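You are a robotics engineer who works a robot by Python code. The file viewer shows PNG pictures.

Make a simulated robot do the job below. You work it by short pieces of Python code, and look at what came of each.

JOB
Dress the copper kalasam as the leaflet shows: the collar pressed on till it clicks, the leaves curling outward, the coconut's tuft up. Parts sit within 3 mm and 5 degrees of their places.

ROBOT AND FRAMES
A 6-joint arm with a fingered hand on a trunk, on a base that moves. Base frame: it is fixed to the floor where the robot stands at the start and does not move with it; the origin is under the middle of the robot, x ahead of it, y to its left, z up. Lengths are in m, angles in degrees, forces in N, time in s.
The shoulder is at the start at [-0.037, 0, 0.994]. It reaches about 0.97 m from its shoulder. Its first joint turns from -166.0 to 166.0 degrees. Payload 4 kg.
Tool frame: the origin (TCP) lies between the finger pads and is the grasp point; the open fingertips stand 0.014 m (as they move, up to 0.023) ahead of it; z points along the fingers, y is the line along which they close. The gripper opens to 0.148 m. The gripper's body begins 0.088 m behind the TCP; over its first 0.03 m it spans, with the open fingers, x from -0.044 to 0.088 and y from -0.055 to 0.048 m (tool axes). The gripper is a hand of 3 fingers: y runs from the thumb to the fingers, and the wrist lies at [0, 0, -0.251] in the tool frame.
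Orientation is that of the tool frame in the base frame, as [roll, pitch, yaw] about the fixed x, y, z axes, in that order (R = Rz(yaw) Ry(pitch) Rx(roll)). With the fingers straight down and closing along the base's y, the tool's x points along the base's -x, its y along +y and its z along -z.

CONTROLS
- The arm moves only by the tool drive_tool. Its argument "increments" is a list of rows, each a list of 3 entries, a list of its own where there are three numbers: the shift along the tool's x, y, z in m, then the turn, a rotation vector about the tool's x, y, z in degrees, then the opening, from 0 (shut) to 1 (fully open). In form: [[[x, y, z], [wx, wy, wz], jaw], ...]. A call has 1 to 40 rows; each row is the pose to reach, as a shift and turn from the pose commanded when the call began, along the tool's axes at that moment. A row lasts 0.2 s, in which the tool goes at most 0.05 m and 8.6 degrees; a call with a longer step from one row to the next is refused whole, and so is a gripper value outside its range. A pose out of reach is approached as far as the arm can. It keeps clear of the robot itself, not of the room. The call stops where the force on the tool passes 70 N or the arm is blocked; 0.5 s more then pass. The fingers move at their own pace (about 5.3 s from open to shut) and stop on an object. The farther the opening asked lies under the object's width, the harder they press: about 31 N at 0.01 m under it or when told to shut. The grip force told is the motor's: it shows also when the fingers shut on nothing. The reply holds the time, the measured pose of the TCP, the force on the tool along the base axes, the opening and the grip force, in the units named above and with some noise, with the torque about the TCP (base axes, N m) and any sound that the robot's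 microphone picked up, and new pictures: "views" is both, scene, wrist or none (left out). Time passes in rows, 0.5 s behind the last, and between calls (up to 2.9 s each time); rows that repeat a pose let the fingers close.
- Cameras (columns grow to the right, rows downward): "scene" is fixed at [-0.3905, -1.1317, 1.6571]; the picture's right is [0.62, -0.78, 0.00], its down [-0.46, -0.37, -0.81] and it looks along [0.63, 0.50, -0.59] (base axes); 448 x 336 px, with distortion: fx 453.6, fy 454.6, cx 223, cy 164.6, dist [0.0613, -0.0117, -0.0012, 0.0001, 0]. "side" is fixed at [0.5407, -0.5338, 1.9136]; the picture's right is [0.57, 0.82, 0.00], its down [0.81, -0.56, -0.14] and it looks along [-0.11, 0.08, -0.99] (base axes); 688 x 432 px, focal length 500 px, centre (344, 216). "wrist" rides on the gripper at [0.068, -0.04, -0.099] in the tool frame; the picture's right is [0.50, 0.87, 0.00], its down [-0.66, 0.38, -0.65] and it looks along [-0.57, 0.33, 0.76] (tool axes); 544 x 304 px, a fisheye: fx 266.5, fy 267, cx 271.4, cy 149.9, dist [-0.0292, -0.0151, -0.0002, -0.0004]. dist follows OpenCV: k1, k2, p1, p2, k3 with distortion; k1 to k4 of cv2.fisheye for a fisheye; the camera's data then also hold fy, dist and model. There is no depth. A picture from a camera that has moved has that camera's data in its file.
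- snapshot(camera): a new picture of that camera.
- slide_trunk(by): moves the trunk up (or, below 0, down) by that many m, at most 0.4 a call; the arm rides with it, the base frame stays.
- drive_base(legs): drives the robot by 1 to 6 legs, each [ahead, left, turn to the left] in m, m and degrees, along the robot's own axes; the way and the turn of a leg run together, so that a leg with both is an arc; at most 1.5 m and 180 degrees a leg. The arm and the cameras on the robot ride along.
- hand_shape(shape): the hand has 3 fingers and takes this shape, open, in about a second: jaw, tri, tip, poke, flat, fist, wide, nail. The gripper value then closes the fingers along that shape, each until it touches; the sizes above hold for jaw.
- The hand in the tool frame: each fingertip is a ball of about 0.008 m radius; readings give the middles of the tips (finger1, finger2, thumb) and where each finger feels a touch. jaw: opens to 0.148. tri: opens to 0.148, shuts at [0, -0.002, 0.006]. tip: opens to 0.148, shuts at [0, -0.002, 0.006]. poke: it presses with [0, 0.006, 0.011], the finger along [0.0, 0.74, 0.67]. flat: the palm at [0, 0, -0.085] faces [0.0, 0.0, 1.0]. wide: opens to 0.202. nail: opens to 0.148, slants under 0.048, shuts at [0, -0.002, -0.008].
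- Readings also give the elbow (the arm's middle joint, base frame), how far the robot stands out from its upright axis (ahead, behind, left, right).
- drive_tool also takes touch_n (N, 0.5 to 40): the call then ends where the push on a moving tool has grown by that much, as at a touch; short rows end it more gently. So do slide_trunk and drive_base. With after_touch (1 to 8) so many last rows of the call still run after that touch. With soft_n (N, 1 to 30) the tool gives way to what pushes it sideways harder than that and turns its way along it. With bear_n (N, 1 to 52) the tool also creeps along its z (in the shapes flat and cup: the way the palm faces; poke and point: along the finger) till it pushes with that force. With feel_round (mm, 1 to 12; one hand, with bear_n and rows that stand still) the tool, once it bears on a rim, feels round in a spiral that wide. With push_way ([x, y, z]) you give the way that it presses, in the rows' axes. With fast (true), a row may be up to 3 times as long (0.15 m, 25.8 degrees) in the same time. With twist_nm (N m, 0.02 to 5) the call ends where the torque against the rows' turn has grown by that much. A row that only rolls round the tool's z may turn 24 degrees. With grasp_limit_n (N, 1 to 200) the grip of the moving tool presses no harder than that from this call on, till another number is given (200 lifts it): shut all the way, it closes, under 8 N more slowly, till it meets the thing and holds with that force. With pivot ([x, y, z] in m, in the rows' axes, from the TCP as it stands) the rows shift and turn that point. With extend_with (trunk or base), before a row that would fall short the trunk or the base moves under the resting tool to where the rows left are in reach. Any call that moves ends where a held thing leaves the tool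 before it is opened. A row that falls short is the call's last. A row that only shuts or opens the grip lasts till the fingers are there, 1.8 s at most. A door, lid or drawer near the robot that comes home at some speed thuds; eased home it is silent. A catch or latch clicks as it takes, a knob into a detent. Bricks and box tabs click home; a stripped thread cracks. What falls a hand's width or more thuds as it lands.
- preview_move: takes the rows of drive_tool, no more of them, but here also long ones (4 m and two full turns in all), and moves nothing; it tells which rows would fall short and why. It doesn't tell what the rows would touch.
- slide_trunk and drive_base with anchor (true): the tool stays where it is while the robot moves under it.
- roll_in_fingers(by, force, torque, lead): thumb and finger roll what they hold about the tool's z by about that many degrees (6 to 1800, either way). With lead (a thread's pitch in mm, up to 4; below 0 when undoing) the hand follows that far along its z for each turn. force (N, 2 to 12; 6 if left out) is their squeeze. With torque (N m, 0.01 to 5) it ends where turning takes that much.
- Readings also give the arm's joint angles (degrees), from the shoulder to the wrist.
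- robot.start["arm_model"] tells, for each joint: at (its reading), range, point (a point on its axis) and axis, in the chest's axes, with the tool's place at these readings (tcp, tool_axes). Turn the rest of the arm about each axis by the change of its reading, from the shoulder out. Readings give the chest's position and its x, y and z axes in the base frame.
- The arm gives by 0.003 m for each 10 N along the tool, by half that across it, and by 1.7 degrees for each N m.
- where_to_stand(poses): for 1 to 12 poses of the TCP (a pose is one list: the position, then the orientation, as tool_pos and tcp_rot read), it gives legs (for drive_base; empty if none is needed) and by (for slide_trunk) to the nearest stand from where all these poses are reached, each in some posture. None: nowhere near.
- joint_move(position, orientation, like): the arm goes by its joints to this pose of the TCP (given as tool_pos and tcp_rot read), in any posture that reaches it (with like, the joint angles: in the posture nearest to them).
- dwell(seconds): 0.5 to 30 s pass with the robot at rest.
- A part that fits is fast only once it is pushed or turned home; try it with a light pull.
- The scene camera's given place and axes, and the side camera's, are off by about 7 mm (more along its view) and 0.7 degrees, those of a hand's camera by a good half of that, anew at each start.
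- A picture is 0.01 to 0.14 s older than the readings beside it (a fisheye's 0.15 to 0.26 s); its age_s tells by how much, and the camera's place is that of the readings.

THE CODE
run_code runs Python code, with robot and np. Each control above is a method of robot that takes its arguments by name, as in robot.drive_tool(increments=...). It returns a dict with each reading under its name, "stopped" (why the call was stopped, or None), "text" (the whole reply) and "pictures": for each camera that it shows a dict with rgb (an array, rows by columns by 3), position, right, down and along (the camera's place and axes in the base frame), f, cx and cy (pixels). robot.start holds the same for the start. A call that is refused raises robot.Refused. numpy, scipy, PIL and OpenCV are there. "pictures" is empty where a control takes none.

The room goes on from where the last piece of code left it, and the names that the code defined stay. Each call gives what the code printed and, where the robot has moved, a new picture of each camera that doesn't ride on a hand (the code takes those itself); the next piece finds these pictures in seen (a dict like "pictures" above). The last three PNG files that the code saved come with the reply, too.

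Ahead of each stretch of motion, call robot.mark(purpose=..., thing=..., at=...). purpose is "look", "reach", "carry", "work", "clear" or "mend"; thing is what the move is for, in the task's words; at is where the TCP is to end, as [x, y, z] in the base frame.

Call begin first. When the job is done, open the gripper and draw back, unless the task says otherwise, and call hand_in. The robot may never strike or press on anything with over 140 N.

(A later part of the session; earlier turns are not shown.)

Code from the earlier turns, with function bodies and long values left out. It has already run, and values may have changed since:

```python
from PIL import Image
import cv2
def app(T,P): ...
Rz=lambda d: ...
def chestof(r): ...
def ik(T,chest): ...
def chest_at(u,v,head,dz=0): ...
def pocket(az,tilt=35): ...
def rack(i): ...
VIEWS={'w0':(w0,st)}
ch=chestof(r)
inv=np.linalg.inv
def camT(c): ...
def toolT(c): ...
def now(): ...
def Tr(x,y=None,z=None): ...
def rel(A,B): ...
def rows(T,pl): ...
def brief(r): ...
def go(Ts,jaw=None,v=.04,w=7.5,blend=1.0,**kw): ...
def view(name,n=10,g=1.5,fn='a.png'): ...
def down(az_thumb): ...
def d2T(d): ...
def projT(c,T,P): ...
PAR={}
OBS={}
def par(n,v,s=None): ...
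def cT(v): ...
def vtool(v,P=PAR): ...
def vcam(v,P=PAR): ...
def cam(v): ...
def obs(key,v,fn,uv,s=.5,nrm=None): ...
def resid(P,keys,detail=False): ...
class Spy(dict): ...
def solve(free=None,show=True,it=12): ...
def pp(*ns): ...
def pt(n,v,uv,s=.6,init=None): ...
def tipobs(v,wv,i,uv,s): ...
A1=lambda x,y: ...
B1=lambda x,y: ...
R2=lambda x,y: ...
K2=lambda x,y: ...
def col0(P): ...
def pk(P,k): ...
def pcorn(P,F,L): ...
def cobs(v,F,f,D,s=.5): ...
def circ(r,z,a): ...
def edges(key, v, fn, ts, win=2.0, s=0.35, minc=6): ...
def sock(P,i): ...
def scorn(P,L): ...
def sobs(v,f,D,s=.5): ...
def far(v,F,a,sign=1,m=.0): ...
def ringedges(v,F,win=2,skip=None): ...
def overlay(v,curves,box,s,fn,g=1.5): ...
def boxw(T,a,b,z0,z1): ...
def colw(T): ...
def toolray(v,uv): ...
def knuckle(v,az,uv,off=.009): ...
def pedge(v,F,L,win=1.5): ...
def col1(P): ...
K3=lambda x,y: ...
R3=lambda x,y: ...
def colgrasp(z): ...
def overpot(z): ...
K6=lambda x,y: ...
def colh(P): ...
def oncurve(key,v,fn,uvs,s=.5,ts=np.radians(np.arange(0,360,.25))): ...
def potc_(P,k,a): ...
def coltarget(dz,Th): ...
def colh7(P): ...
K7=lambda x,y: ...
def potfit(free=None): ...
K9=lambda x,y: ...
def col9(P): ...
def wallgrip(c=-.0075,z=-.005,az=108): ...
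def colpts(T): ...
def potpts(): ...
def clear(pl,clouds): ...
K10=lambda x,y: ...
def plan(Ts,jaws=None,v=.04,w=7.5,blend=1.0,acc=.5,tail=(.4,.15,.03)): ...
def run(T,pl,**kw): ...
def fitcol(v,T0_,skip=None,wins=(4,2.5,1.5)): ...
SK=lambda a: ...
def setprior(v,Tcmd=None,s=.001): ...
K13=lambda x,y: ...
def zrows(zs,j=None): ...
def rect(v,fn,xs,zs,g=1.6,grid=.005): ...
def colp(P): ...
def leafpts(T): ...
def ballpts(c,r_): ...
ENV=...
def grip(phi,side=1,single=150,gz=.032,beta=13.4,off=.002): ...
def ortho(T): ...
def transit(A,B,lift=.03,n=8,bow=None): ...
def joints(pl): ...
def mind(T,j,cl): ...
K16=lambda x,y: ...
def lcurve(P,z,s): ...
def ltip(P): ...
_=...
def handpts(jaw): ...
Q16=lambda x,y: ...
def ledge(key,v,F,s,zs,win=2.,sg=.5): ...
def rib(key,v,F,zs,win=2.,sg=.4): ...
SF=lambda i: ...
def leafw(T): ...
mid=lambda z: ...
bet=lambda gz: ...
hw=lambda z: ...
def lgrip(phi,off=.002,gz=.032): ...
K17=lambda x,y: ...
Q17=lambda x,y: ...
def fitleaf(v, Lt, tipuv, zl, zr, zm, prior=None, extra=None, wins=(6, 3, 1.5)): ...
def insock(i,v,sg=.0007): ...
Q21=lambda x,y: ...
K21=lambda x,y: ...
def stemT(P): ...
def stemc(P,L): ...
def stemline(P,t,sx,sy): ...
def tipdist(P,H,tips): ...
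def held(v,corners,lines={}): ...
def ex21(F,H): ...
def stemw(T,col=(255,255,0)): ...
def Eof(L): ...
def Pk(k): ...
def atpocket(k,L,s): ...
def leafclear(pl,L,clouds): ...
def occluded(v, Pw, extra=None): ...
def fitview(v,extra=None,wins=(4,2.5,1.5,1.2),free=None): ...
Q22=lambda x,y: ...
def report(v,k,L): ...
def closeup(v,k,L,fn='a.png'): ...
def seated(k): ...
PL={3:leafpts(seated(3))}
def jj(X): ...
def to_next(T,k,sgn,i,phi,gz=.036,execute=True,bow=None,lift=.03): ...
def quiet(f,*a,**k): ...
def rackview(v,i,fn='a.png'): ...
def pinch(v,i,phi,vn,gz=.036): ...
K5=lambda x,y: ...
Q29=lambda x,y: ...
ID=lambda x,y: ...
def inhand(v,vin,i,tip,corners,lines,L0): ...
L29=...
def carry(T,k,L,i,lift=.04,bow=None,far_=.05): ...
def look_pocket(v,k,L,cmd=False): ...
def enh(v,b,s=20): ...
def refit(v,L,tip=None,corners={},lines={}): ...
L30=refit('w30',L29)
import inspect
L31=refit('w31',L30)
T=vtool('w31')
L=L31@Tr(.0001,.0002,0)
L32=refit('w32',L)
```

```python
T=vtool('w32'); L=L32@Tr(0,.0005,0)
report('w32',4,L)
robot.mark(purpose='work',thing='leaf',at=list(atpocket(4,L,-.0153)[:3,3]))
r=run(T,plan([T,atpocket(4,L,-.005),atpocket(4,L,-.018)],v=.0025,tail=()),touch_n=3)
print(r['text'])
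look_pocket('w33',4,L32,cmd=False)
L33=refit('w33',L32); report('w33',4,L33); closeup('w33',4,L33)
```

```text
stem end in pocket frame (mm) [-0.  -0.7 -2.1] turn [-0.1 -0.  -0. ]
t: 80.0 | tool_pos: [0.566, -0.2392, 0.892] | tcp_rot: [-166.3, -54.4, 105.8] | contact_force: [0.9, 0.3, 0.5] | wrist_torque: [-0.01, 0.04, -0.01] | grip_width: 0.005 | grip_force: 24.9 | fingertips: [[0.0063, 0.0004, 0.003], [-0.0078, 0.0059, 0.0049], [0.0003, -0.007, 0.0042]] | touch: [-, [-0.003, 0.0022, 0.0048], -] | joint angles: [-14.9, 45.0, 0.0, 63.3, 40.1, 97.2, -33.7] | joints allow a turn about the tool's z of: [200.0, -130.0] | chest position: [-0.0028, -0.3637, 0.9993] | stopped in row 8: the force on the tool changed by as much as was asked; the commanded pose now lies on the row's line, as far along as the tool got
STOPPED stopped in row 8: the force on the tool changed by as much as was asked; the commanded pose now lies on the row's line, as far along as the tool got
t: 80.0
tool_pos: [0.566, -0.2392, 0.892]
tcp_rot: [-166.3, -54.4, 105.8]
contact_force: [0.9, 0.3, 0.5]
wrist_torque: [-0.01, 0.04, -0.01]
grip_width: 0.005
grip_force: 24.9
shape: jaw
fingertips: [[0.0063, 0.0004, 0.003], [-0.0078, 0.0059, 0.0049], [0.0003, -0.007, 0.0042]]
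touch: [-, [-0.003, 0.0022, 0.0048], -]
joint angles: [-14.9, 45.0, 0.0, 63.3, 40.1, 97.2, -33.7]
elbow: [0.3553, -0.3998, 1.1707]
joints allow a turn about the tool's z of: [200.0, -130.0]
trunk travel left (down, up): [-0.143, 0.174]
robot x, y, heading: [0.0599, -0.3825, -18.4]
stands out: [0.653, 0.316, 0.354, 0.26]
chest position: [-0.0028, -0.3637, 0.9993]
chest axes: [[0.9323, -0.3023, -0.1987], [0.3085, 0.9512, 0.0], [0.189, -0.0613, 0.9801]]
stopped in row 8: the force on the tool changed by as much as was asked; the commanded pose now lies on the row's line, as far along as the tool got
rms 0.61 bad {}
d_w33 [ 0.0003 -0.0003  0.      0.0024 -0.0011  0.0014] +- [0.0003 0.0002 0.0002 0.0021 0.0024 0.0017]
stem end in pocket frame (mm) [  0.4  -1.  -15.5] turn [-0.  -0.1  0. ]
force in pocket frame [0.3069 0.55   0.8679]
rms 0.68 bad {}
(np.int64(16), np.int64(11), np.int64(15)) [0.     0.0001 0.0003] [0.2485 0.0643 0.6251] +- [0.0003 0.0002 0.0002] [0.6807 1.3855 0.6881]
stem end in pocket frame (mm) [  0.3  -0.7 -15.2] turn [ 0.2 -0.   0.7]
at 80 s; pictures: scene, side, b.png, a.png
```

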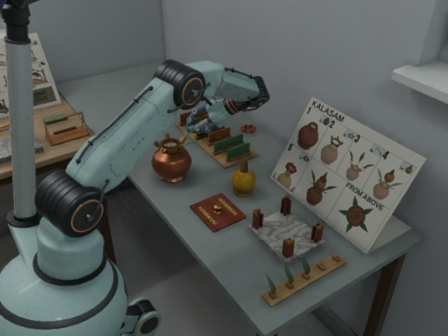

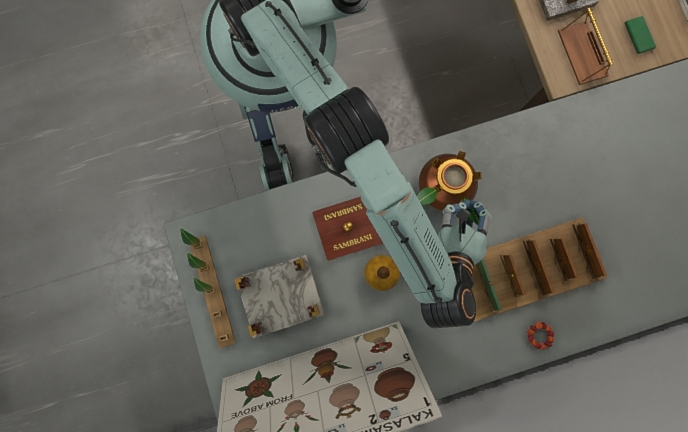

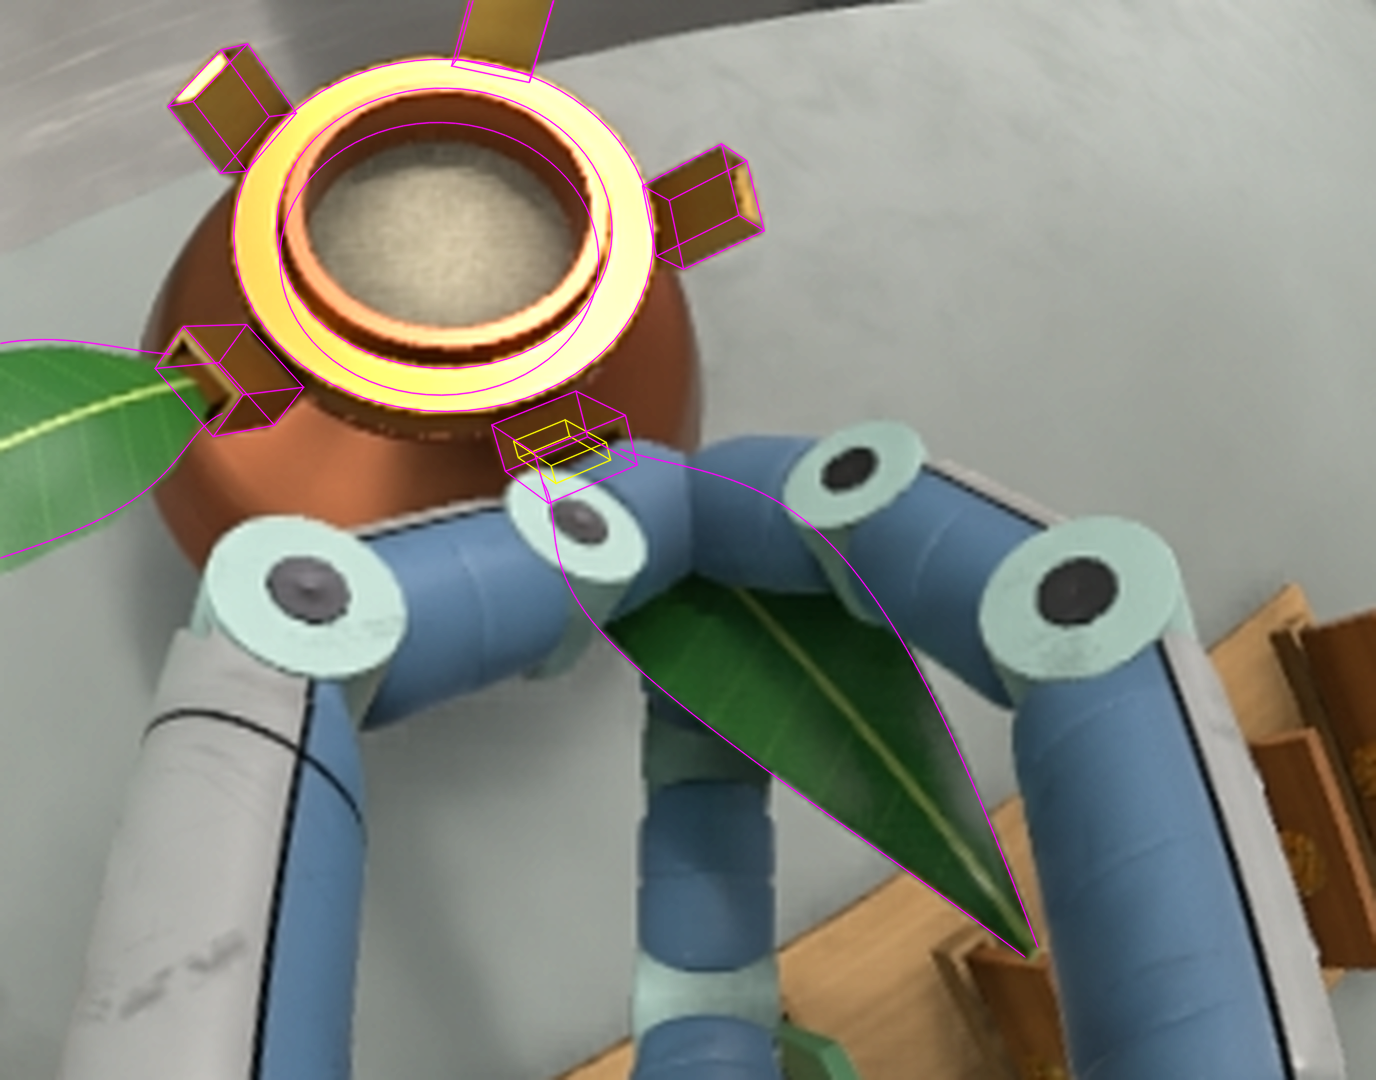

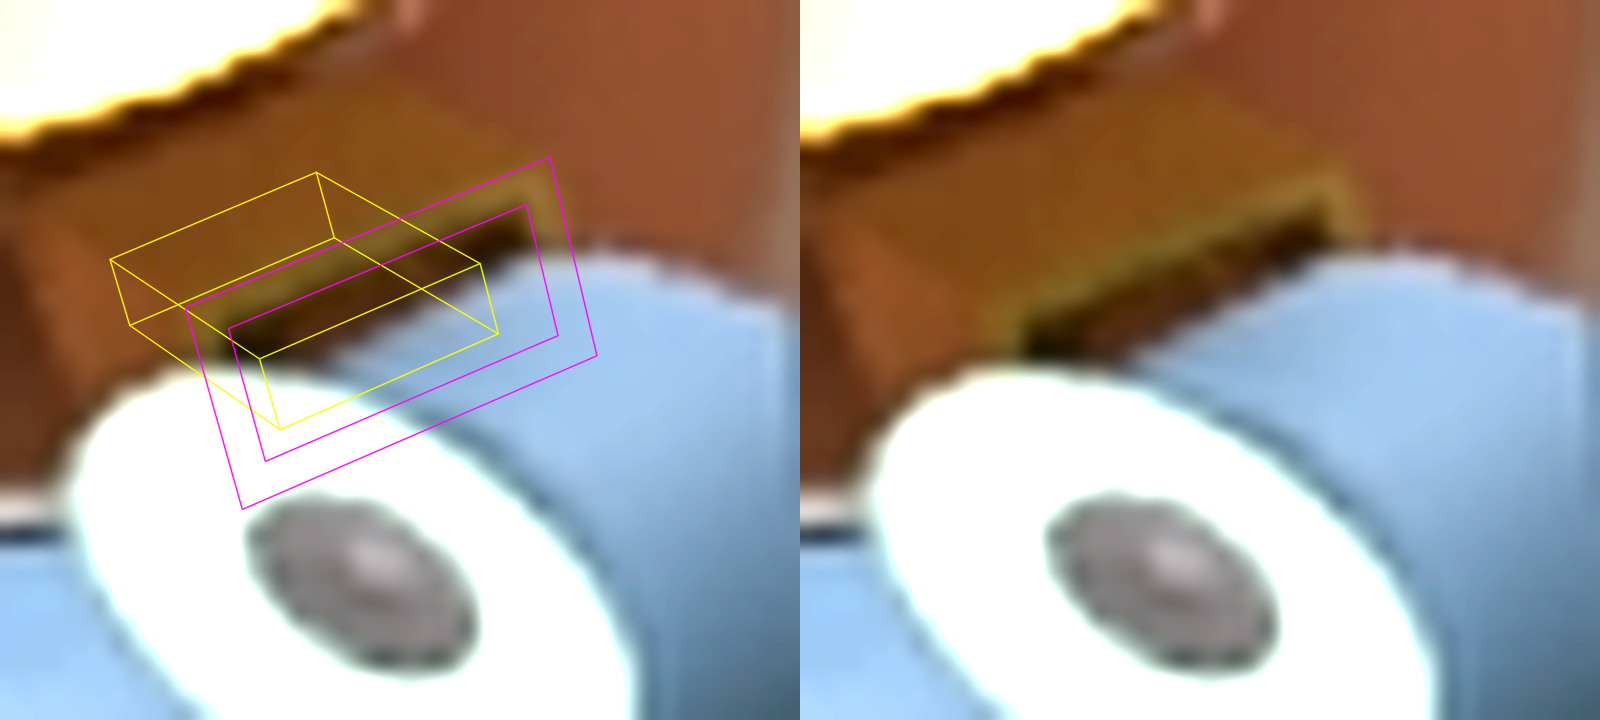

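```python
T=vtool('w33'); PL[4]=leafpts(seated(4))
robot.mark(purpose='clear',thing='leaf',at=list((T@Tr(0,0,-.065))[:3,3]))
r=run(T,[(T,.17),(T,.17)])
view('w34',12,fn=None); setprior('w34',T,.001); fitview('w34',np.concatenate(list(PL.values())))
overlay('w34',sum([leafw(seated(m)) for m in PL],[])+colw(colp(PAR)),(100,0,444,270),4,'b.png')
T=vtool('w34')
for phi in (36,40,42):
    print('phi',phi)
    Lx=inv(lgrip(phi,.003,.036))
    print(ik(atpocket(0,Lx,-.0153),ch), atpocket(0,Lx,-.0153)[:3,2].round(2))
    pl,Gl=to_next(T,4,-1,2,phi); print(len(pl))
```

```text
t: 81.3 | tool_pos: [0.5659, -0.2391, 0.8919] | tcp_rot: [-166.3, -54.4, 105.8] | contact_force: [-0.1, -0.5, 0.2] | mean force: [0.39, 0.05, 0.21] | wrist_torque: [0.01, 0.01, -0.03] | grip_width: 0.0248 | grip_force: 0.1 | fingertips: [[0.0168, 0.0106, 0.0064], [-0.0184, 0.0105, 0.0052], [0.0, -0.0197, 0.0063]] | joint angles: [-14.9, 45.0, 0.0, 63.4, 40.1, 97.1, -33.7] | joints allow a turn about the tool's z of: [200.0, -130.0] | chest position: [-0.0028, -0.3636, 0.9993]
rms 0.61 bad {}
d_w34 [ 0.0005 -0.0005 -0.0001  0.0013 -0.0011  0.0009] +- [0.0002 0.0001 0.0002 0.0016 0.0018 0.0013]
phi 36
(array([-61.58  ,  50.7367,   0.    ,  64.9888, -53.3195, 102.6181, -75.8476]), np.float64(0.6483361260365765)) [ 0.12 -0.85 -0.52]
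rows 27 min [-14.  30.   0.  53.  38.  81. -34.] max [ 52.  46.   0.  82.  41. 107.  48.] step [4. 4. 0. 6. 1. 4. 6.] reach 0.678
placed [4, 7, 22, 48, 52, 48, 59, 80, 105, 132, 160, 189, 219, 248, 279, 310, 341, 373, 406, 439, 472, 493, 483, 475, 472, 471, 471]
posts [262, 263, 264, 255, 234, 213, 184, 160, 141, 125, 112, 106, 104, 103, 100, 89, 80, 74, 75, 87, 99, 105, 84, 71, 66, 65, 64]
coco [110, 110, 117, 108, 81, 61, 54, 56, 69, 87, 100, 121, 147, 176, 207, 238, 266, 292, 318, 345, 373, 388, 372, 361, 357, 355, 355]
plates [90, 96, 113, 129, 144, 165, 188, 211, 231, 255, 280, 307, 336, 365, 396, 426, 453, 481, 509, 539, 568, 585, 571, 560, 556, 555, 555]
leaflet [126, 118, 111, 113, 125, 140, 155, 171, 186, 201, 216, 217, 217, 218, 219, 220, 222, 225, 227, 229, 232, 233, 216, 206, 203, 202, 202]
rack [466, 463, 462, 452, 421, 387, 355, 326, 297, 267, 238, 210, 178, 147, 118, 93, 72, 54, 36, 20, 26, 36, 19, 12, 10, 9, 9]
every row is in reach | every row is in reach
27
phi 40
(array([-62.5466,  49.6274,   0.    ,  68.9382, -56.247 , 100.6587, -73.7678]), np.float64(0.6368575227706356)) [ 0.19 -0.85 -0.49]
rows 27 min [-14.  31.   0.  53.  38.  86. -34.] max [ 53.  48.   0.  81.  42. 108.  48.] step [4. 3. 0. 6. 1. 4. 6.] reach 0.678
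placed [4, 7, 22, 48, 51, 48, 60, 82, 107, 135, 164, 194, 224, 254, 285, 316, 348, 380, 412, 445, 478, 499, 489, 482, 479, 478, 477]
posts [262, 263, 264, 255, 233, 212, 182, 157, 138, 121, 109, 104, 101, 101, 95, 84, 77, 71, 73, 87, 101, 109, 87, 73, 68, 67, 67]
coco [110, 110, 117, 108, 80, 60, 53, 55, 69, 86, 101, 123, 150, 179, 211, 243, 271, 296, 322, 350, 378, 393, 375, 364, 359, 358, 358]
plates [90, 96, 113, 129, 144, 165, 188, 212, 233, 257, 283, 310, 339, 369, 400, 431, 458, 486, 515, 544, 573, 590, 574, 563, 559, 558, 558]
leaflet [126, 118, 111, 112, 124, 138, 152, 167, 181, 196, 210, 215, 215, 215, 216, 217, 218, 220, 223, 225, 229, 230, 213, 204, 201, 200, 199]
rack [466, 463, 462, 451, 420, 386, 353, 323, 293, 262, 232, 204, 172, 140, 111, 85, 64, 47, 30, 17, 29, 39, 21, 12, 10, 10, 10]
every row is in reach | every row is in reach
27
phi 42
(array([-63.0071,  49.1259,   0.    ,  70.858 , -57.7463,  99.7648, -72.6877]), np.float64(0.6310045628709122)) [ 0.22 -0.85 -0.47]
rows 27 min [-14.  32.   0.  53.  38.  88. -34.] max [ 53.  50.   0.  80.  42. 108.  49.] step [4. 3. 0. 6. 1. 4. 6.] reach 0.678
placed [4, 7, 22, 48, 51, 48, 60, 83, 108, 136, 166, 195, 226, 256, 287, 318, 350, 382, 415, 448, 481, 502, 491, 483, 480, 479, 479]
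posts [262, 263, 264, 255, 232, 211, 181, 156, 136, 120, 107, 102, 100, 100, 92, 82, 75, 70, 72, 87, 102, 110, 88, 75, 70, 68, 68]
coco [110, 110, 117, 108, 80, 59, 52, 54, 69, 86, 101, 123, 150, 180, 212, 244, 272, 298, 324, 352, 380, 395, 377, 365, 361, 359, 359]
plates [90, 96, 113, 129, 144, 165, 188, 212, 233, 257, 283, 311, 340, 370, 401, 432, 460, 488, 516, 546, 576, 593, 576, 565, 560, 559, 559]
leaflet [126, 118, 111, 112, 123, 137, 150, 164, 178, 192, 206, 213, 213, 213, 214, 215, 216, 218, 221, 223, 227, 228, 212, 203, 199, 199, 198]
rack [466, 463, 462, 451, 420, 385, 352, 322, 291, 260, 230, 201, 169, 138, 108, 82, 60, 44, 27, 15, 30, 41, 22, 13, 10, 10, 10]
every row is in reach | every row is in reach
27
at 81 s; pictures: scene, side, b.png
```

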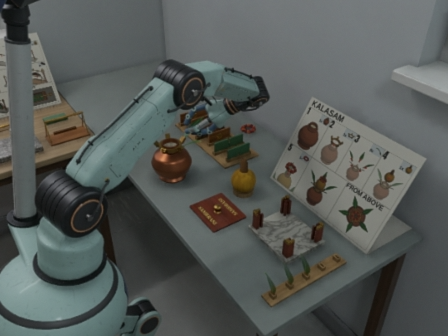

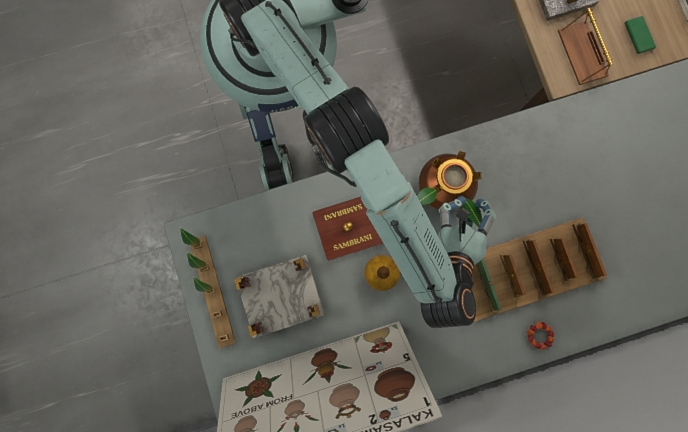

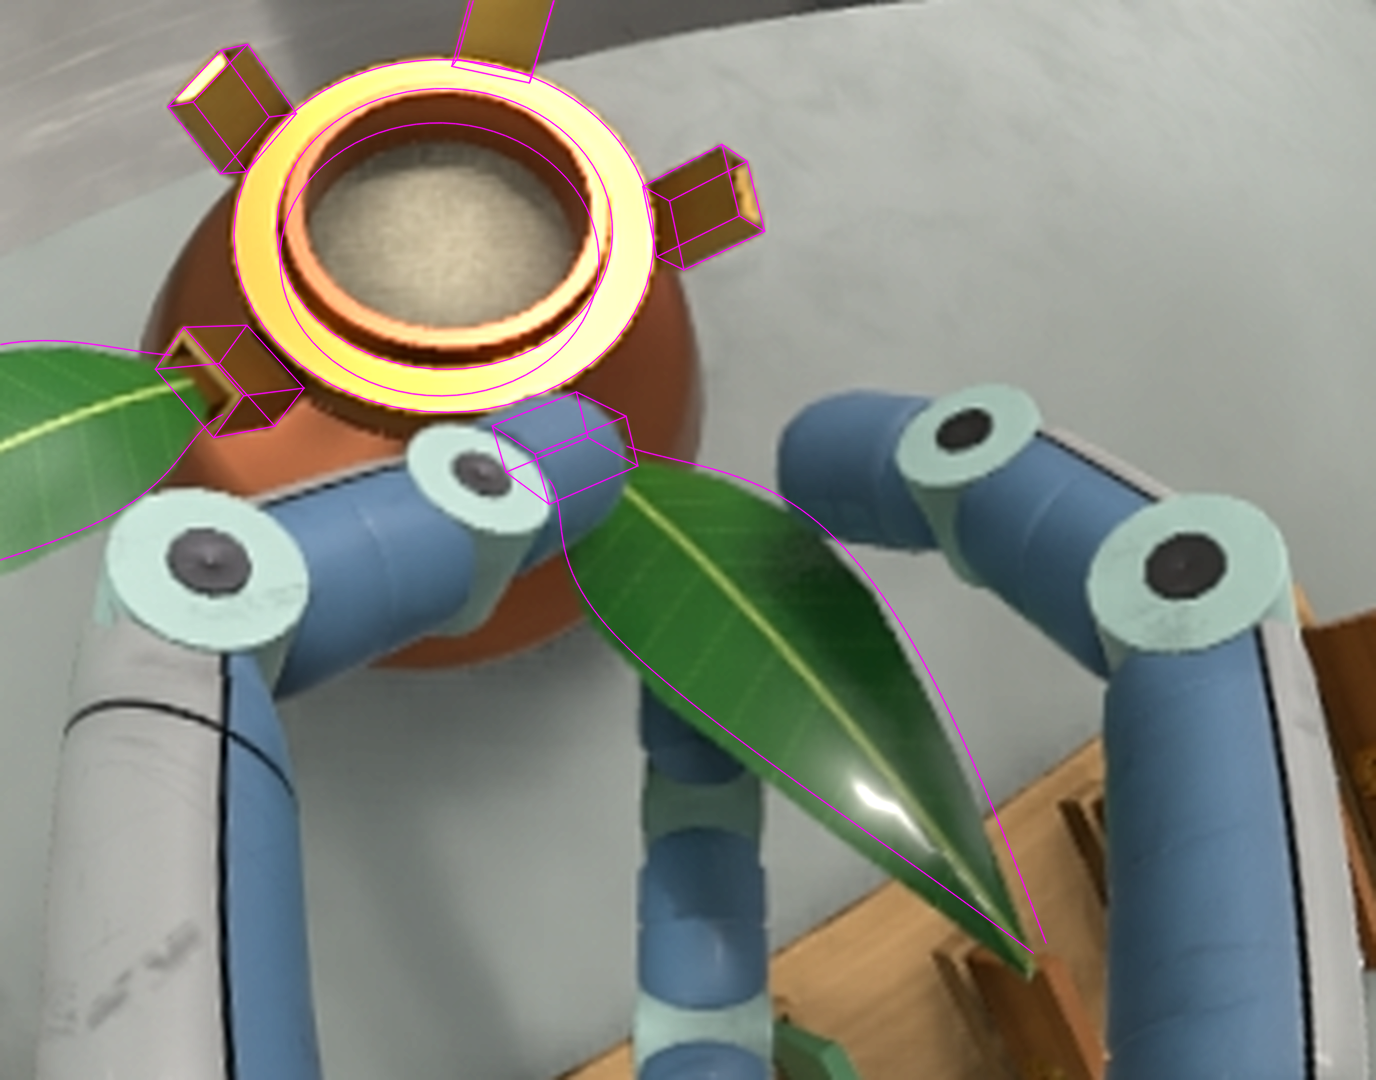

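```python
am=robot.start['arm_model']
print([ (j['range']) for j in (am['joints'] if 'joints' in am else am)])
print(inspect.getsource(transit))
pl,Gl=to_next(T,4,-1,2,40,lift=.06); print(len(pl))
Lx=inv(lgrip(40,.003,.036)); _=carry(Tr(0,0,.027)@sock(PAR,2)@inv(Lx),0,Lx,2,.06,None,.05); print(len(_))
```

```text
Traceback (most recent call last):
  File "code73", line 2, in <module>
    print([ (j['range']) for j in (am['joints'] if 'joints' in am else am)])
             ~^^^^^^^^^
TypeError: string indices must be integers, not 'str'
at 81 s; pictures: none, as the robot has not moved
```

```python
print(am['range'])
pl,Gl=to_next(T,4,-1,2,40,lift=.06); print(len(pl))
Lx=inv(lgrip(40,.003,.036)); _=carry(Tr(0,0,.027)@sock(PAR,2)@inv(Lx),0,Lx,2,.06,None,.05); print(len(_))
```

```text
[[-164.0, 164.0], [-84.0, 118.0], [0.0, 0.0], [2.0, 147.0], [-164.0, 164.0], [-115.0, 115.0], [-172.0, 172.0]]
rows 27 min [-14.  29.   0.  53.  38.  86. -34.] max [ 53.  48.   0.  79.  42. 108.  48.] step [4. 4. 0. 6. 1. 5. 5.] reach 0.678
placed [4, 8, 23, 50, 55, 55, 69, 92, 116, 143, 173, 203, 232, 261, 291, 321, 352, 383, 414, 446, 478, 499, 489, 482, 479, 478, 477]
posts [262, 263, 264, 256, 237, 217, 191, 171, 157, 145, 136, 133, 131, 129, 119, 108, 97, 88, 86, 94, 104, 109, 87, 74, 68, 67, 67]
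coco [110, 110, 118, 109, 84, 70, 68, 74, 90, 108, 124, 144, 167, 194, 223, 253, 279, 306, 329, 353, 379, 393, 376, 364, 359, 358, 358]
plates [90, 96, 113, 131, 150, 175, 201, 228, 250, 275, 301, 328, 356, 384, 413, 442, 468, 493, 520, 547, 575, 591, 575, 563, 559, 558, 558]
leaflet [126, 118, 111, 113, 128, 144, 161, 177, 194, 210, 225, 229, 229, 229, 229, 229, 229, 230, 230, 230, 231, 231, 213, 204, 201, 200, 199]
rack [466, 463, 462, 452, 422, 391, 362, 334, 304, 276, 247, 214, 183, 153, 126, 101, 81, 61, 41, 25, 31, 40, 21, 12, 10, 10, 10]
every row is in reach | every row is in reach
27
rows 39 min [-63.  29.   0.  53. -57.  84. -81.] max [ 49.  52.   0.  74.  43. 113.  49.] step [4. 2. 0. 4. 4. 3. 5.] reach 0.677
posts [51, 70, 79, 74, 72, 77, 84, 92, 102, 113, 118, 121, 126, 130, 135, 141, 148, 157, 169, 184, 199, 216, 234, 253, 272, 292, 311, 330, 350, 370, 392, 416, 437, 456, 453, 444, 439, 438, 438]
pot [509, 512, 505, 487, 467, 447, 427, 408, 389, 372, 354, 337, 316, 293, 270, 248, 227, 207, 188, 171, 154, 139, 127, 115, 106, 99, 92, 83, 75, 71, 71, 68, 71, 77, 64, 51, 45, 43, 43]
coco [337, 342, 338, 322, 306, 291, 277, 261, 245, 224, 203, 182, 164, 148, 135, 126, 121, 120, 123, 114, 108, 107, 112, 121, 134, 151, 168, 186, 205, 222, 240, 261, 284, 306, 306, 297, 293, 292, 292]
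placed [454, 449, 436, 415, 394, 373, 352, 332, 313, 294, 275, 257, 233, 208, 184, 160, 136, 114, 94, 76, 60, 50, 45, 41, 34, 39, 47, 50, 48, 47, 54, 62, 78, 96, 91, 81, 76, 75, 75]
rack [20, 35, 47, 54, 63, 76, 90, 105, 122, 140, 159, 180, 201, 224, 247, 269, 292, 315, 339, 363, 385, 407, 427, 447, 467, 487, 509, 531, 554, 577, 602, 625, 647, 667, 666, 657, 652, 651, 651]
leaflet [197, 211, 220, 222, 222, 221, 221, 221, 223, 225, 228, 223, 216, 211, 209, 207, 206, 207, 210, 215, 227, 247, 252, 260, 273, 288, 304, 319, 335, 349, 364, 378, 394, 410, 409, 402, 399, 398, 397]
plates [535, 538, 532, 515, 497, 480, 464, 449, 433, 413, 392, 372, 352, 334, 315, 298, 282, 269, 259, 251, 246, 238, 222, 209, 198, 193, 191, 190, 189, 188, 188, 187, 187, 186, 180, 175, 173, 173, 172]
leaf-posts [49, 57, 51, 39, 35, 42, 48, 57, 72, 88, 85, 85, 90, 96, 105, 116, 129, 144, 161, 177, 194, 211, 228, 246, 263, 281, 298, 316, 334, 353, 372, 391, 412, 431, 430, 421, 417, 416, 415]
leaf-pot [512, 514, 508, 490, 472, 454, 436, 418, 399, 380, 361, 340, 320, 299, 279, 257, 236, 215, 195, 175, 155, 137, 119, 102, 86, 73, 61, 53, 50, 52, 51, 47, 40, 41, 30, 16, 10, 8, 8]
leaf-coco [342, 345, 341, 325, 307, 290, 273, 256, 240, 224, 210, 194, 176, 159, 143, 130, 120, 113, 109, 110, 113, 120, 128, 137, 147, 159, 172, 185, 200, 215, 231, 248, 265, 280, 277, 268, 264, 263, 263]
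leaf-placed [460, 455, 443, 423, 403, 384, 364, 345, 326, 307, 288, 269, 248, 227, 204, 182, 159, 137, 115, 93, 72, 52, 33, 17, 11, 11, 19, 29, 39, 50, 54, 52, 56, 66, 64, 59, 56, 55, 55]
leaf-rack [57, 63, 69, 73, 82, 95, 111, 129, 148, 168, 189, 209, 229, 250, 270, 291, 311, 330, 349, 368, 387, 406, 426, 447, 467, 487, 506, 525, 545, 564, 584, 605, 627, 647, 647, 638, 634, 633, 632]
would fall short: row 14, 15, 16, 17, 18, 19, 20, 21, 22, 23, 24, 25, 26, 27, 28, 29, 30, 31, 32, 33, 34, 35, 36, 37, 38, 39 (row 14: joint 3, 6 at its end (1 is at the shoulder); short by 0.01 m and 4.0 degrees; no clear posture reaches the last pose from here; with extend_with the robot looks for a place from which the rows are in reach)
39
at 81 s; pictures: scene, side
```

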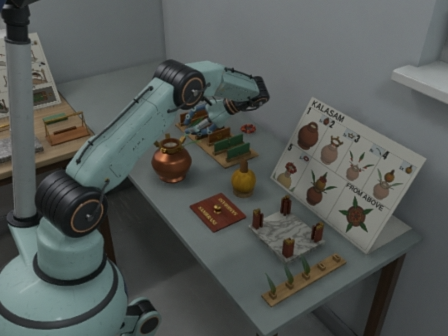

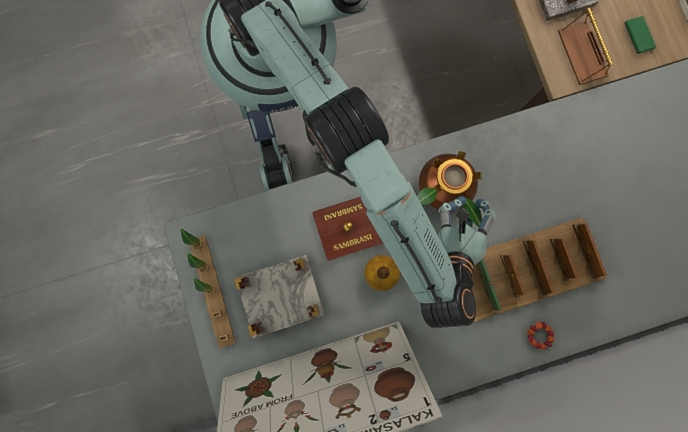

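```python
for k,phi in ((0,40),(1,30),(2,43)):
    Lx=inv(lgrip(phi,.003,.036)); B=atpocket(k,Lx,.03)
    Ts=transit(T@Tr(0,0,-.03),B,.02)+[atpocket(k,Lx,-.0153)]
    print(k,robot.preview_move(increments=rows(T,[(x,.17) for x in Ts]))['text'].split('\n')[0], ik(B,ch)[0].round(0), ik(Ts[-1],ch)[0].round(0))
pl,Gl=to_next(T,4,-1,2,40,lift=.06)
robot.mark(purpose='reach',thing='leaf',at=list(Gl[:3,3]))
r=run(T,pl)
rackview('w35',2)
```

```text
0 would fall short: row 3, 4, 5, 6, 7, 8, 9, 10 (row 3: joint 5 at its end (1 is at the shoulder); short by 0.012 m and 11.0 degrees; another posture of the arm reaches the last pose; with extend_with the robot looks for a place from which the rows are in reach) [-64.  52.   0.  58. -57. 106. -81.] [-63.  50.   0.  69. -56. 101. -74.]
1 would fall short: row 9, 10 (row 9: joint 3 at its end (1 is at the shoulder); short by 0.007 m and 84.0 degrees; another posture of the arm reaches the last pose; with extend_with the robot looks for a place from which the rows are in reach) [-77.  14.   0. 131. -88.  64. -76.] [-72.  18.   0. 133. -96.  61. -69.]
2 every row is in reach [ -2.   3.   0. 142.  82.  63.  -4.] [ -5.  11.   0. 139.  87.  61.  -9.]
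rows 27 min [-14.  29.   0.  53.  38.  86. -34.] max [ 53.  48.   0.  79.  42. 108.  48.] step [4. 4. 0. 6. 1. 5. 5.] reach 0.678
placed [4, 8, 23, 50, 55, 55, 69, 92, 116, 143, 173, 203, 232, 261, 291, 321, 352, 383, 414, 446, 478, 499, 489, 482, 479, 478, 477]
posts [262, 263, 264, 256, 237, 217, 191, 171, 157, 145, 136, 133, 131, 129, 119, 108, 97, 88, 86, 94, 104, 109, 87, 74, 68, 67, 67]
coco [110, 110, 118, 109, 84, 70, 68, 74, 90, 108, 124, 144, 167, 194, 223, 253, 279, 306, 329, 353, 379, 393, 376, 364, 359, 358, 358]
plates [90, 96, 113, 131, 150, 175, 201, 228, 250, 275, 301, 328, 356, 384, 413, 442, 468, 493, 520, 547, 575, 591, 575, 563, 559, 558, 558]
leaflet [126, 118, 111, 113, 128, 144, 161, 177, 194, 210, 225, 229, 229, 229, 229, 229, 229, 230, 230, 230, 231, 231, 213, 204, 201, 200, 199]
rack [466, 463, 462, 452, 422, 391, 362, 334, 304, 276, 247, 214, 183, 153, 126, 101, 81, 61, 41, 25, 31, 40, 21, 12, 10, 10, 10]
every row is in reach | every row is in reach
t: 86.9 | tool_pos: [0.3611, -0.8206, 0.8172] | tcp_rot: [-138.2, 5.5, -40.2] | contact_force: [-0.5, -0.3, -0.5] | wrist_torque: [-0.01, 0.01, 0.04] | grip_width: 0.0249 | grip_force: 0.1 | fingertips: [[0.0176, 0.0103, 0.0056], [-0.0185, 0.0102, 0.0057], [0.0, -0.0197, 0.0063]] | joint angles: [50.2, 48.3, 0.0, 69.8, 41.8, 85.7, 47.4] | joints allow a turn about the tool's z of: [120.0, -220.0] | chest position: [-0.0027, -0.3637, 0.9993]
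[-0.0003  0.0008  0.0003]
rms 0.95 bad {}
rms 0.87 bad {}
d_w35 [ 0.001  -0.0005 -0.0004 -0.0032 -0.0021 -0.0015] +- [0.0003 0.0002 0.0004 0.0015 0.0018 0.0016]
at 87 s; pictures: scene, side, a.png
```

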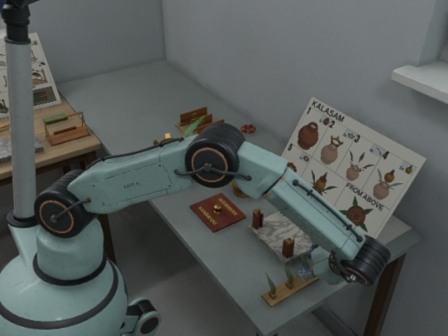

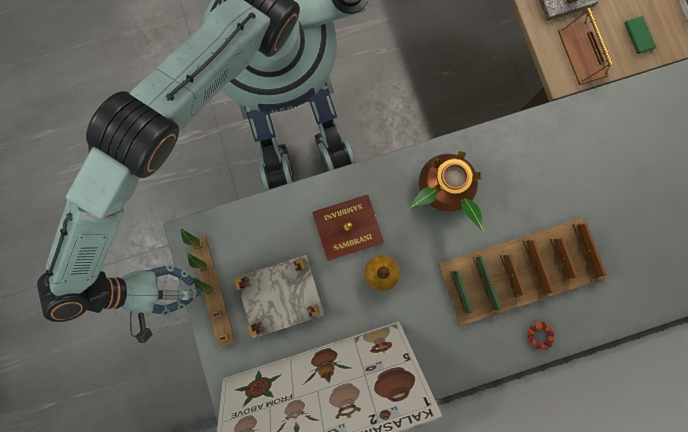

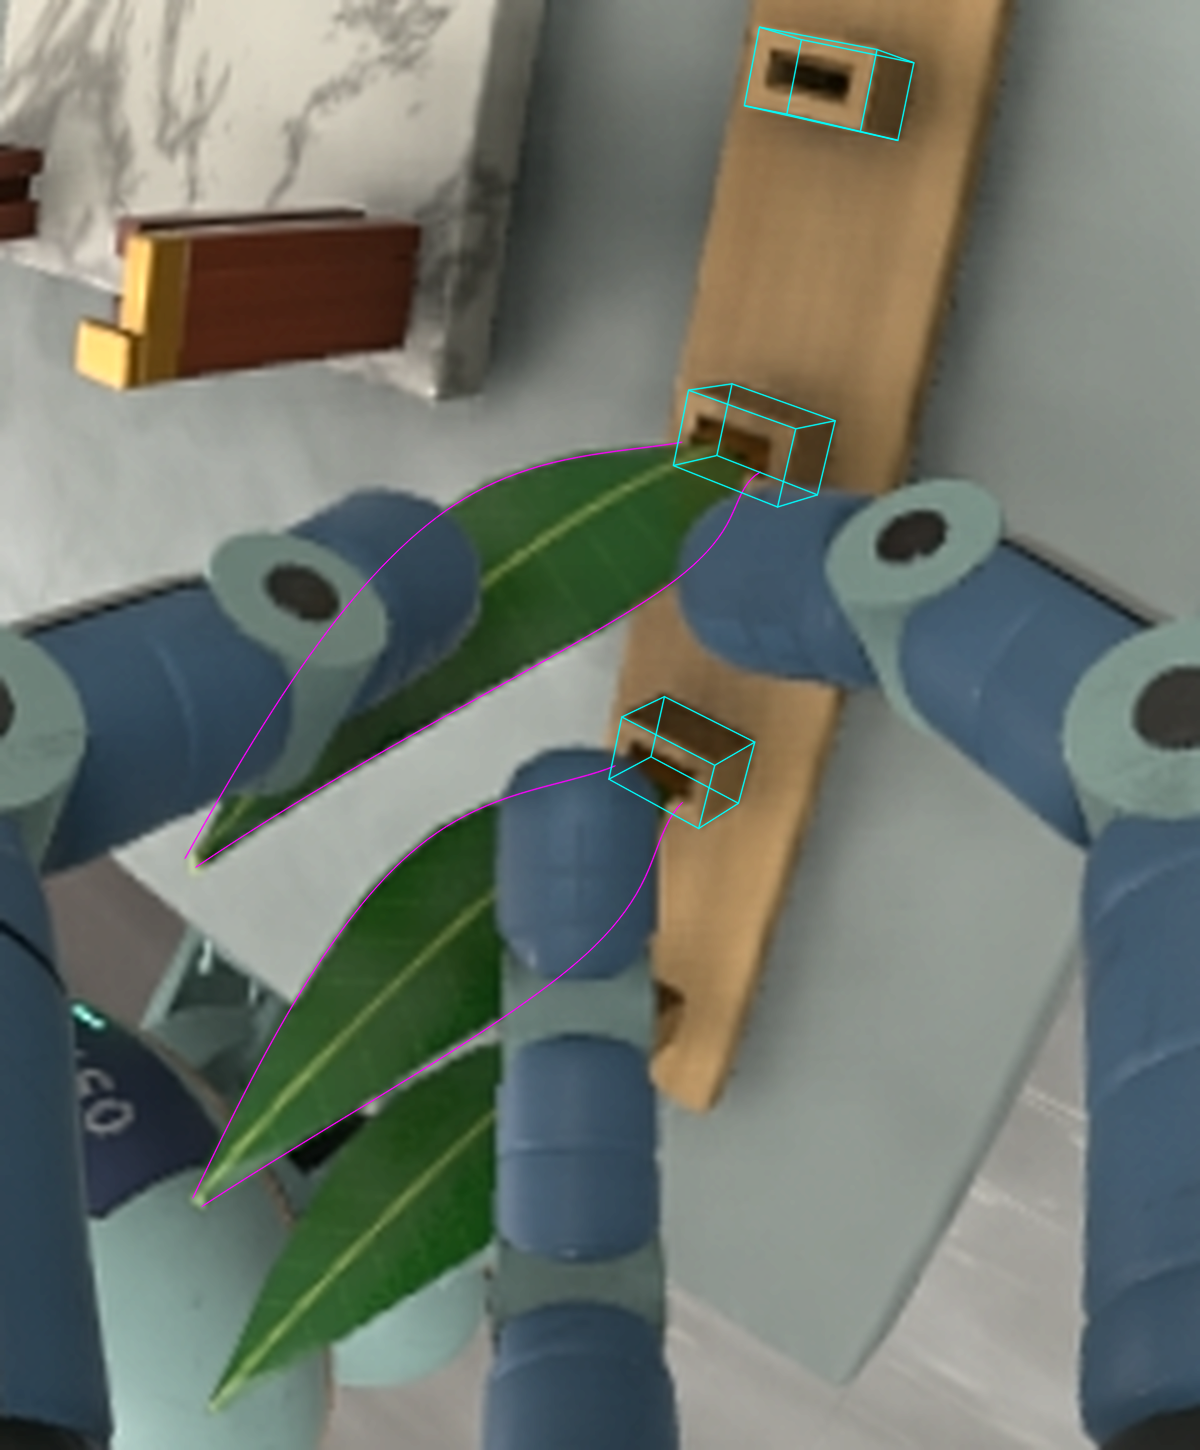

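```python
T=vtool('w35')
def carry_path(T,k,L,lift=.04,bow=None,far_=.05,up=.06):
    Ts=[T]+transit(Tr(0,0,up)@T,atpocket(k,L,far_),lift,bow=bow)+[atpocket(k,L,.009)]
    return plan(Ts,v=.038,w=8.4,tail=(.45,.18,.05,.01))
for k,phi,lift,far_ in ((0,40,.07,.04),(1,30,.06,.04)):
    Lx=inv(lgrip(phi,.003,.036)); A=Tr(0,0,.027)@sock(PAR,2)@inv(Lx)
    pl=carry_path(A,k,Lx,lift,None,far_); joints(pl)
    q=pl[::2]+[(atpocket(k,Lx,-.0153),0)]
    print(k,robot.preview_move(increments=rows(T,q))['text'].split('\n')[0])
    leafclear(pl,Lx,{'placed':np.concatenate(list(PL.values())),'pot':ENV['pot']})
    print(np.array([np.linalg.norm(x[1]) for x in rows(A,pl)]).round(0))
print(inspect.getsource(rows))
```

```text
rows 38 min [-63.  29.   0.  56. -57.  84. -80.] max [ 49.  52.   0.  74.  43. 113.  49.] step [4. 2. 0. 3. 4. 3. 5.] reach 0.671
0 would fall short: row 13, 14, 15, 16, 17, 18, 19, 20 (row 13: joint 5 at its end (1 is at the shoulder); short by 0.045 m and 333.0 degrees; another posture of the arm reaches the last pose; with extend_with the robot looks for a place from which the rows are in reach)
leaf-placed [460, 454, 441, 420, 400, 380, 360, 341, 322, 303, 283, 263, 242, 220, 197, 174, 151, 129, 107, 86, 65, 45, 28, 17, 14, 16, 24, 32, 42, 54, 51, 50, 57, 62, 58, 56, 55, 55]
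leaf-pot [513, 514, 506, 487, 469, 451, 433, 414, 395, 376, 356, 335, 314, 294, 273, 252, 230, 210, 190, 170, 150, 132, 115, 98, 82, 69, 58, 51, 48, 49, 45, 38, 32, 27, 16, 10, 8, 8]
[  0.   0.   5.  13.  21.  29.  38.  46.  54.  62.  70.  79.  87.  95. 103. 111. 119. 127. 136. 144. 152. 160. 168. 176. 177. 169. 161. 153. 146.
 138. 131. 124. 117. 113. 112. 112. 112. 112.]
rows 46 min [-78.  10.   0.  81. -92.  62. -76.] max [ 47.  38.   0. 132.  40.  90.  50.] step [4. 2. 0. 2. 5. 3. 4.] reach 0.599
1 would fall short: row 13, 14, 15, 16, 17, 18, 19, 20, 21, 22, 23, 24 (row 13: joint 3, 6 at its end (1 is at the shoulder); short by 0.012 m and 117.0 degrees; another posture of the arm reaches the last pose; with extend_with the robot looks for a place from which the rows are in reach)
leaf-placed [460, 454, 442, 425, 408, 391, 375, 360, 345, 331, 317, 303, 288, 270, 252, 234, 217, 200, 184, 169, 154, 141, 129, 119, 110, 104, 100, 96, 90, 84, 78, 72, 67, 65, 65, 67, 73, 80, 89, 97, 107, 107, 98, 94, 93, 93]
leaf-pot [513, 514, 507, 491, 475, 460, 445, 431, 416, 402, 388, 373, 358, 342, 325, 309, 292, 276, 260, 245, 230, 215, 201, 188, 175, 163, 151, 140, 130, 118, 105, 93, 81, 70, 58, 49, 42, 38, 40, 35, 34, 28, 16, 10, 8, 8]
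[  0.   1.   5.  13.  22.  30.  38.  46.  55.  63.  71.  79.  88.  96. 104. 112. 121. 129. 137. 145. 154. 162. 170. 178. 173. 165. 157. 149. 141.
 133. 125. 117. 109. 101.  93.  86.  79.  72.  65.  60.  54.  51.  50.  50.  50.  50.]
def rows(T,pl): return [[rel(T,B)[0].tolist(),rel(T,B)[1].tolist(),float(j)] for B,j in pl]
at 87 s; pictures: scene, side
```

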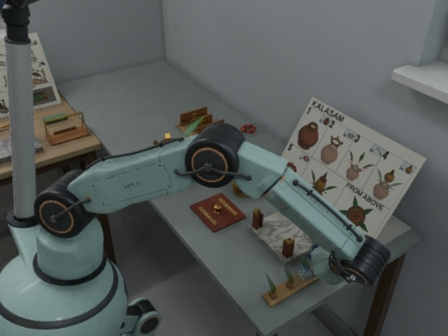

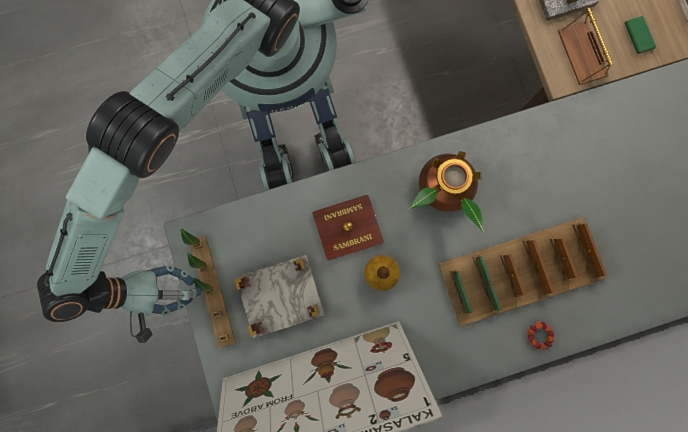

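```python
def rows(T,pl):
    out=[]; prev=np.zeros(3)
    for B,j in pl:
        p,a=rel(T,B); n=np.linalg.norm(a)
        if n>1e-6:
            alt=a*(n-360)/n
            if np.linalg.norm(alt-prev)<np.linalg.norm(a-prev): a=alt
        prev=a; out.append([p.tolist(),a.tolist(),float(j)])
    return out
for k,phi,lift,far_ in ((0,40,.07,.04),(1,30,.06,.04)):
    Lx=inv(lgrip(phi,.003,.036)); A=Tr(0,0,.027)@sock(PAR,2)@inv(Lx)
    pl=carry_path(A,k,Lx,lift,None,far_); joints(pl)
    q=pl[::2]+[(atpocket(k,Lx,-.0153),0)]
    print(k,robot.preview_move(increments=rows(T,q))['text'])
    R_=np.array([x[1] for x in rows(A,pl)]); print(np.linalg.norm(R_,axis=1).round(0)); print(np.linalg.norm(np.diff(R_,axis=0),axis=1).round(1))
```

```text
rows 38 min [-63.  29.   0.  56. -57.  84. -80.] max [ 49.  52.   0.  74.  43. 113.  49.] step [4. 2. 0. 3. 4. 3. 5.] reach 0.671
0 every row is in reach
fingertips at the last pose, as now bent (base frame): [[0.515, -0.158, 0.893], [0.543, -0.143, 0.877], [0.547, -0.159, 0.907]]
[  0.   0.   5.  13.  21.  29.  38.  46.  54.  62.  70.  79.  87.  95. 103. 111. 119. 127. 136. 144. 152. 160. 168. 176. 183. 191. 199. 207. 214.
 222. 229. 236. 243. 247. 248. 248. 248. 248.]
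[ 0.5  4.6  8.   8.2  8.2  8.2  8.2  8.2  8.2  8.2  8.2  8.2  8.2  8.2  8.2  8.3  8.3  8.3  8.3  8.4  8.4  8.4  8.6  8.7  8.8  9.   9.4  9.8 10.1
 11.  12.2 12.8 10.   1.6  0.3  0.1  0. ]
rows 46 min [-78.  10.   0.  81. -92.  62. -76.] max [ 47.  38.   0. 132.  40.  90.  50.] step [4. 2. 0. 2. 5. 3. 4.] reach 0.599
1 every row is in reach
fingertips at the last pose, as now bent (base frame): [[0.445, -0.175, 0.895], [0.441, -0.144, 0.876], [0.461, -0.146, 0.905]]
[  0.   1.   5.  13.  22.  30.  38.  46.  55.  63.  71.  79.  88.  96. 104. 112. 121. 129. 137. 145. 154. 162. 170. 178. 187. 195. 203. 211. 219.
 227. 235. 243. 251. 259. 267. 274. 281. 288. 295. 300. 306. 309. 310. 310. 310. 310.]
[ 0.5  4.7  8.   8.3  8.3  8.3  8.3  8.3  8.3  8.3  8.3  8.3  8.3  8.3  8.3  8.3  8.3  8.3  8.3  8.3  8.3  8.4  8.4  8.4  8.4  8.5  8.7  8.8  8.9
  9.1  9.5 10.6 11.4 12.3 13.6 16.1 20.7 24.9 29.7 35.2 30.4  5.1  1.   0.2  0. ]
at 87 s; pictures: scene, side
```

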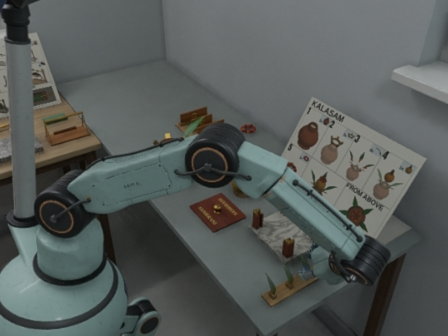

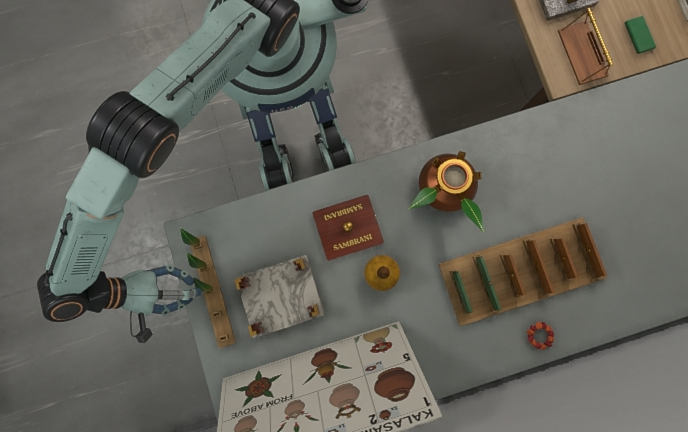

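```python
sobs_doc=inspect.getsource(sobs); print(sobs_doc)
robot.mark(purpose='reach',thing='leaf',at=list((sock(PAR,2)@lgrip(40,.003,.036))[:3,3]))
r=pinch('w35',2,40,'w36')
```

```text
own [9, 8, 8, 6, 6, 6]
next [18, 14, 10, 5, 3, 3]
t: 89.7 | tool_pos: [0.3741, -0.7986, 0.7916] | tcp_rot: [-137.7, 5.4, -40.2] | contact_force: [1.0, 0.1, 0.1] | mean force: [0.6, 0.38, -0.2] | wrist_torque: [0.01, 0.04, -0.01] | grip_width: 0.0025 | grip_force: 21.3 | fingertips: [[0.0049, 0.0024, 0.005], [-0.0083, 0.0051, 0.0048], [-0.0005, -0.0072, 0.0049]] | touch: [-, [-0.0037, 0.0014, 0.005], -] | joint angles: [48.2, 48.6, 0.0, 74.0, 43.4, 81.6, 45.4] | joints allow a turn about the tool's z of: [120.0, -210.0] | chest position: [-0.0027, -0.3636, 0.9993]
at 90 s; pictures: scene, side, a.png
```

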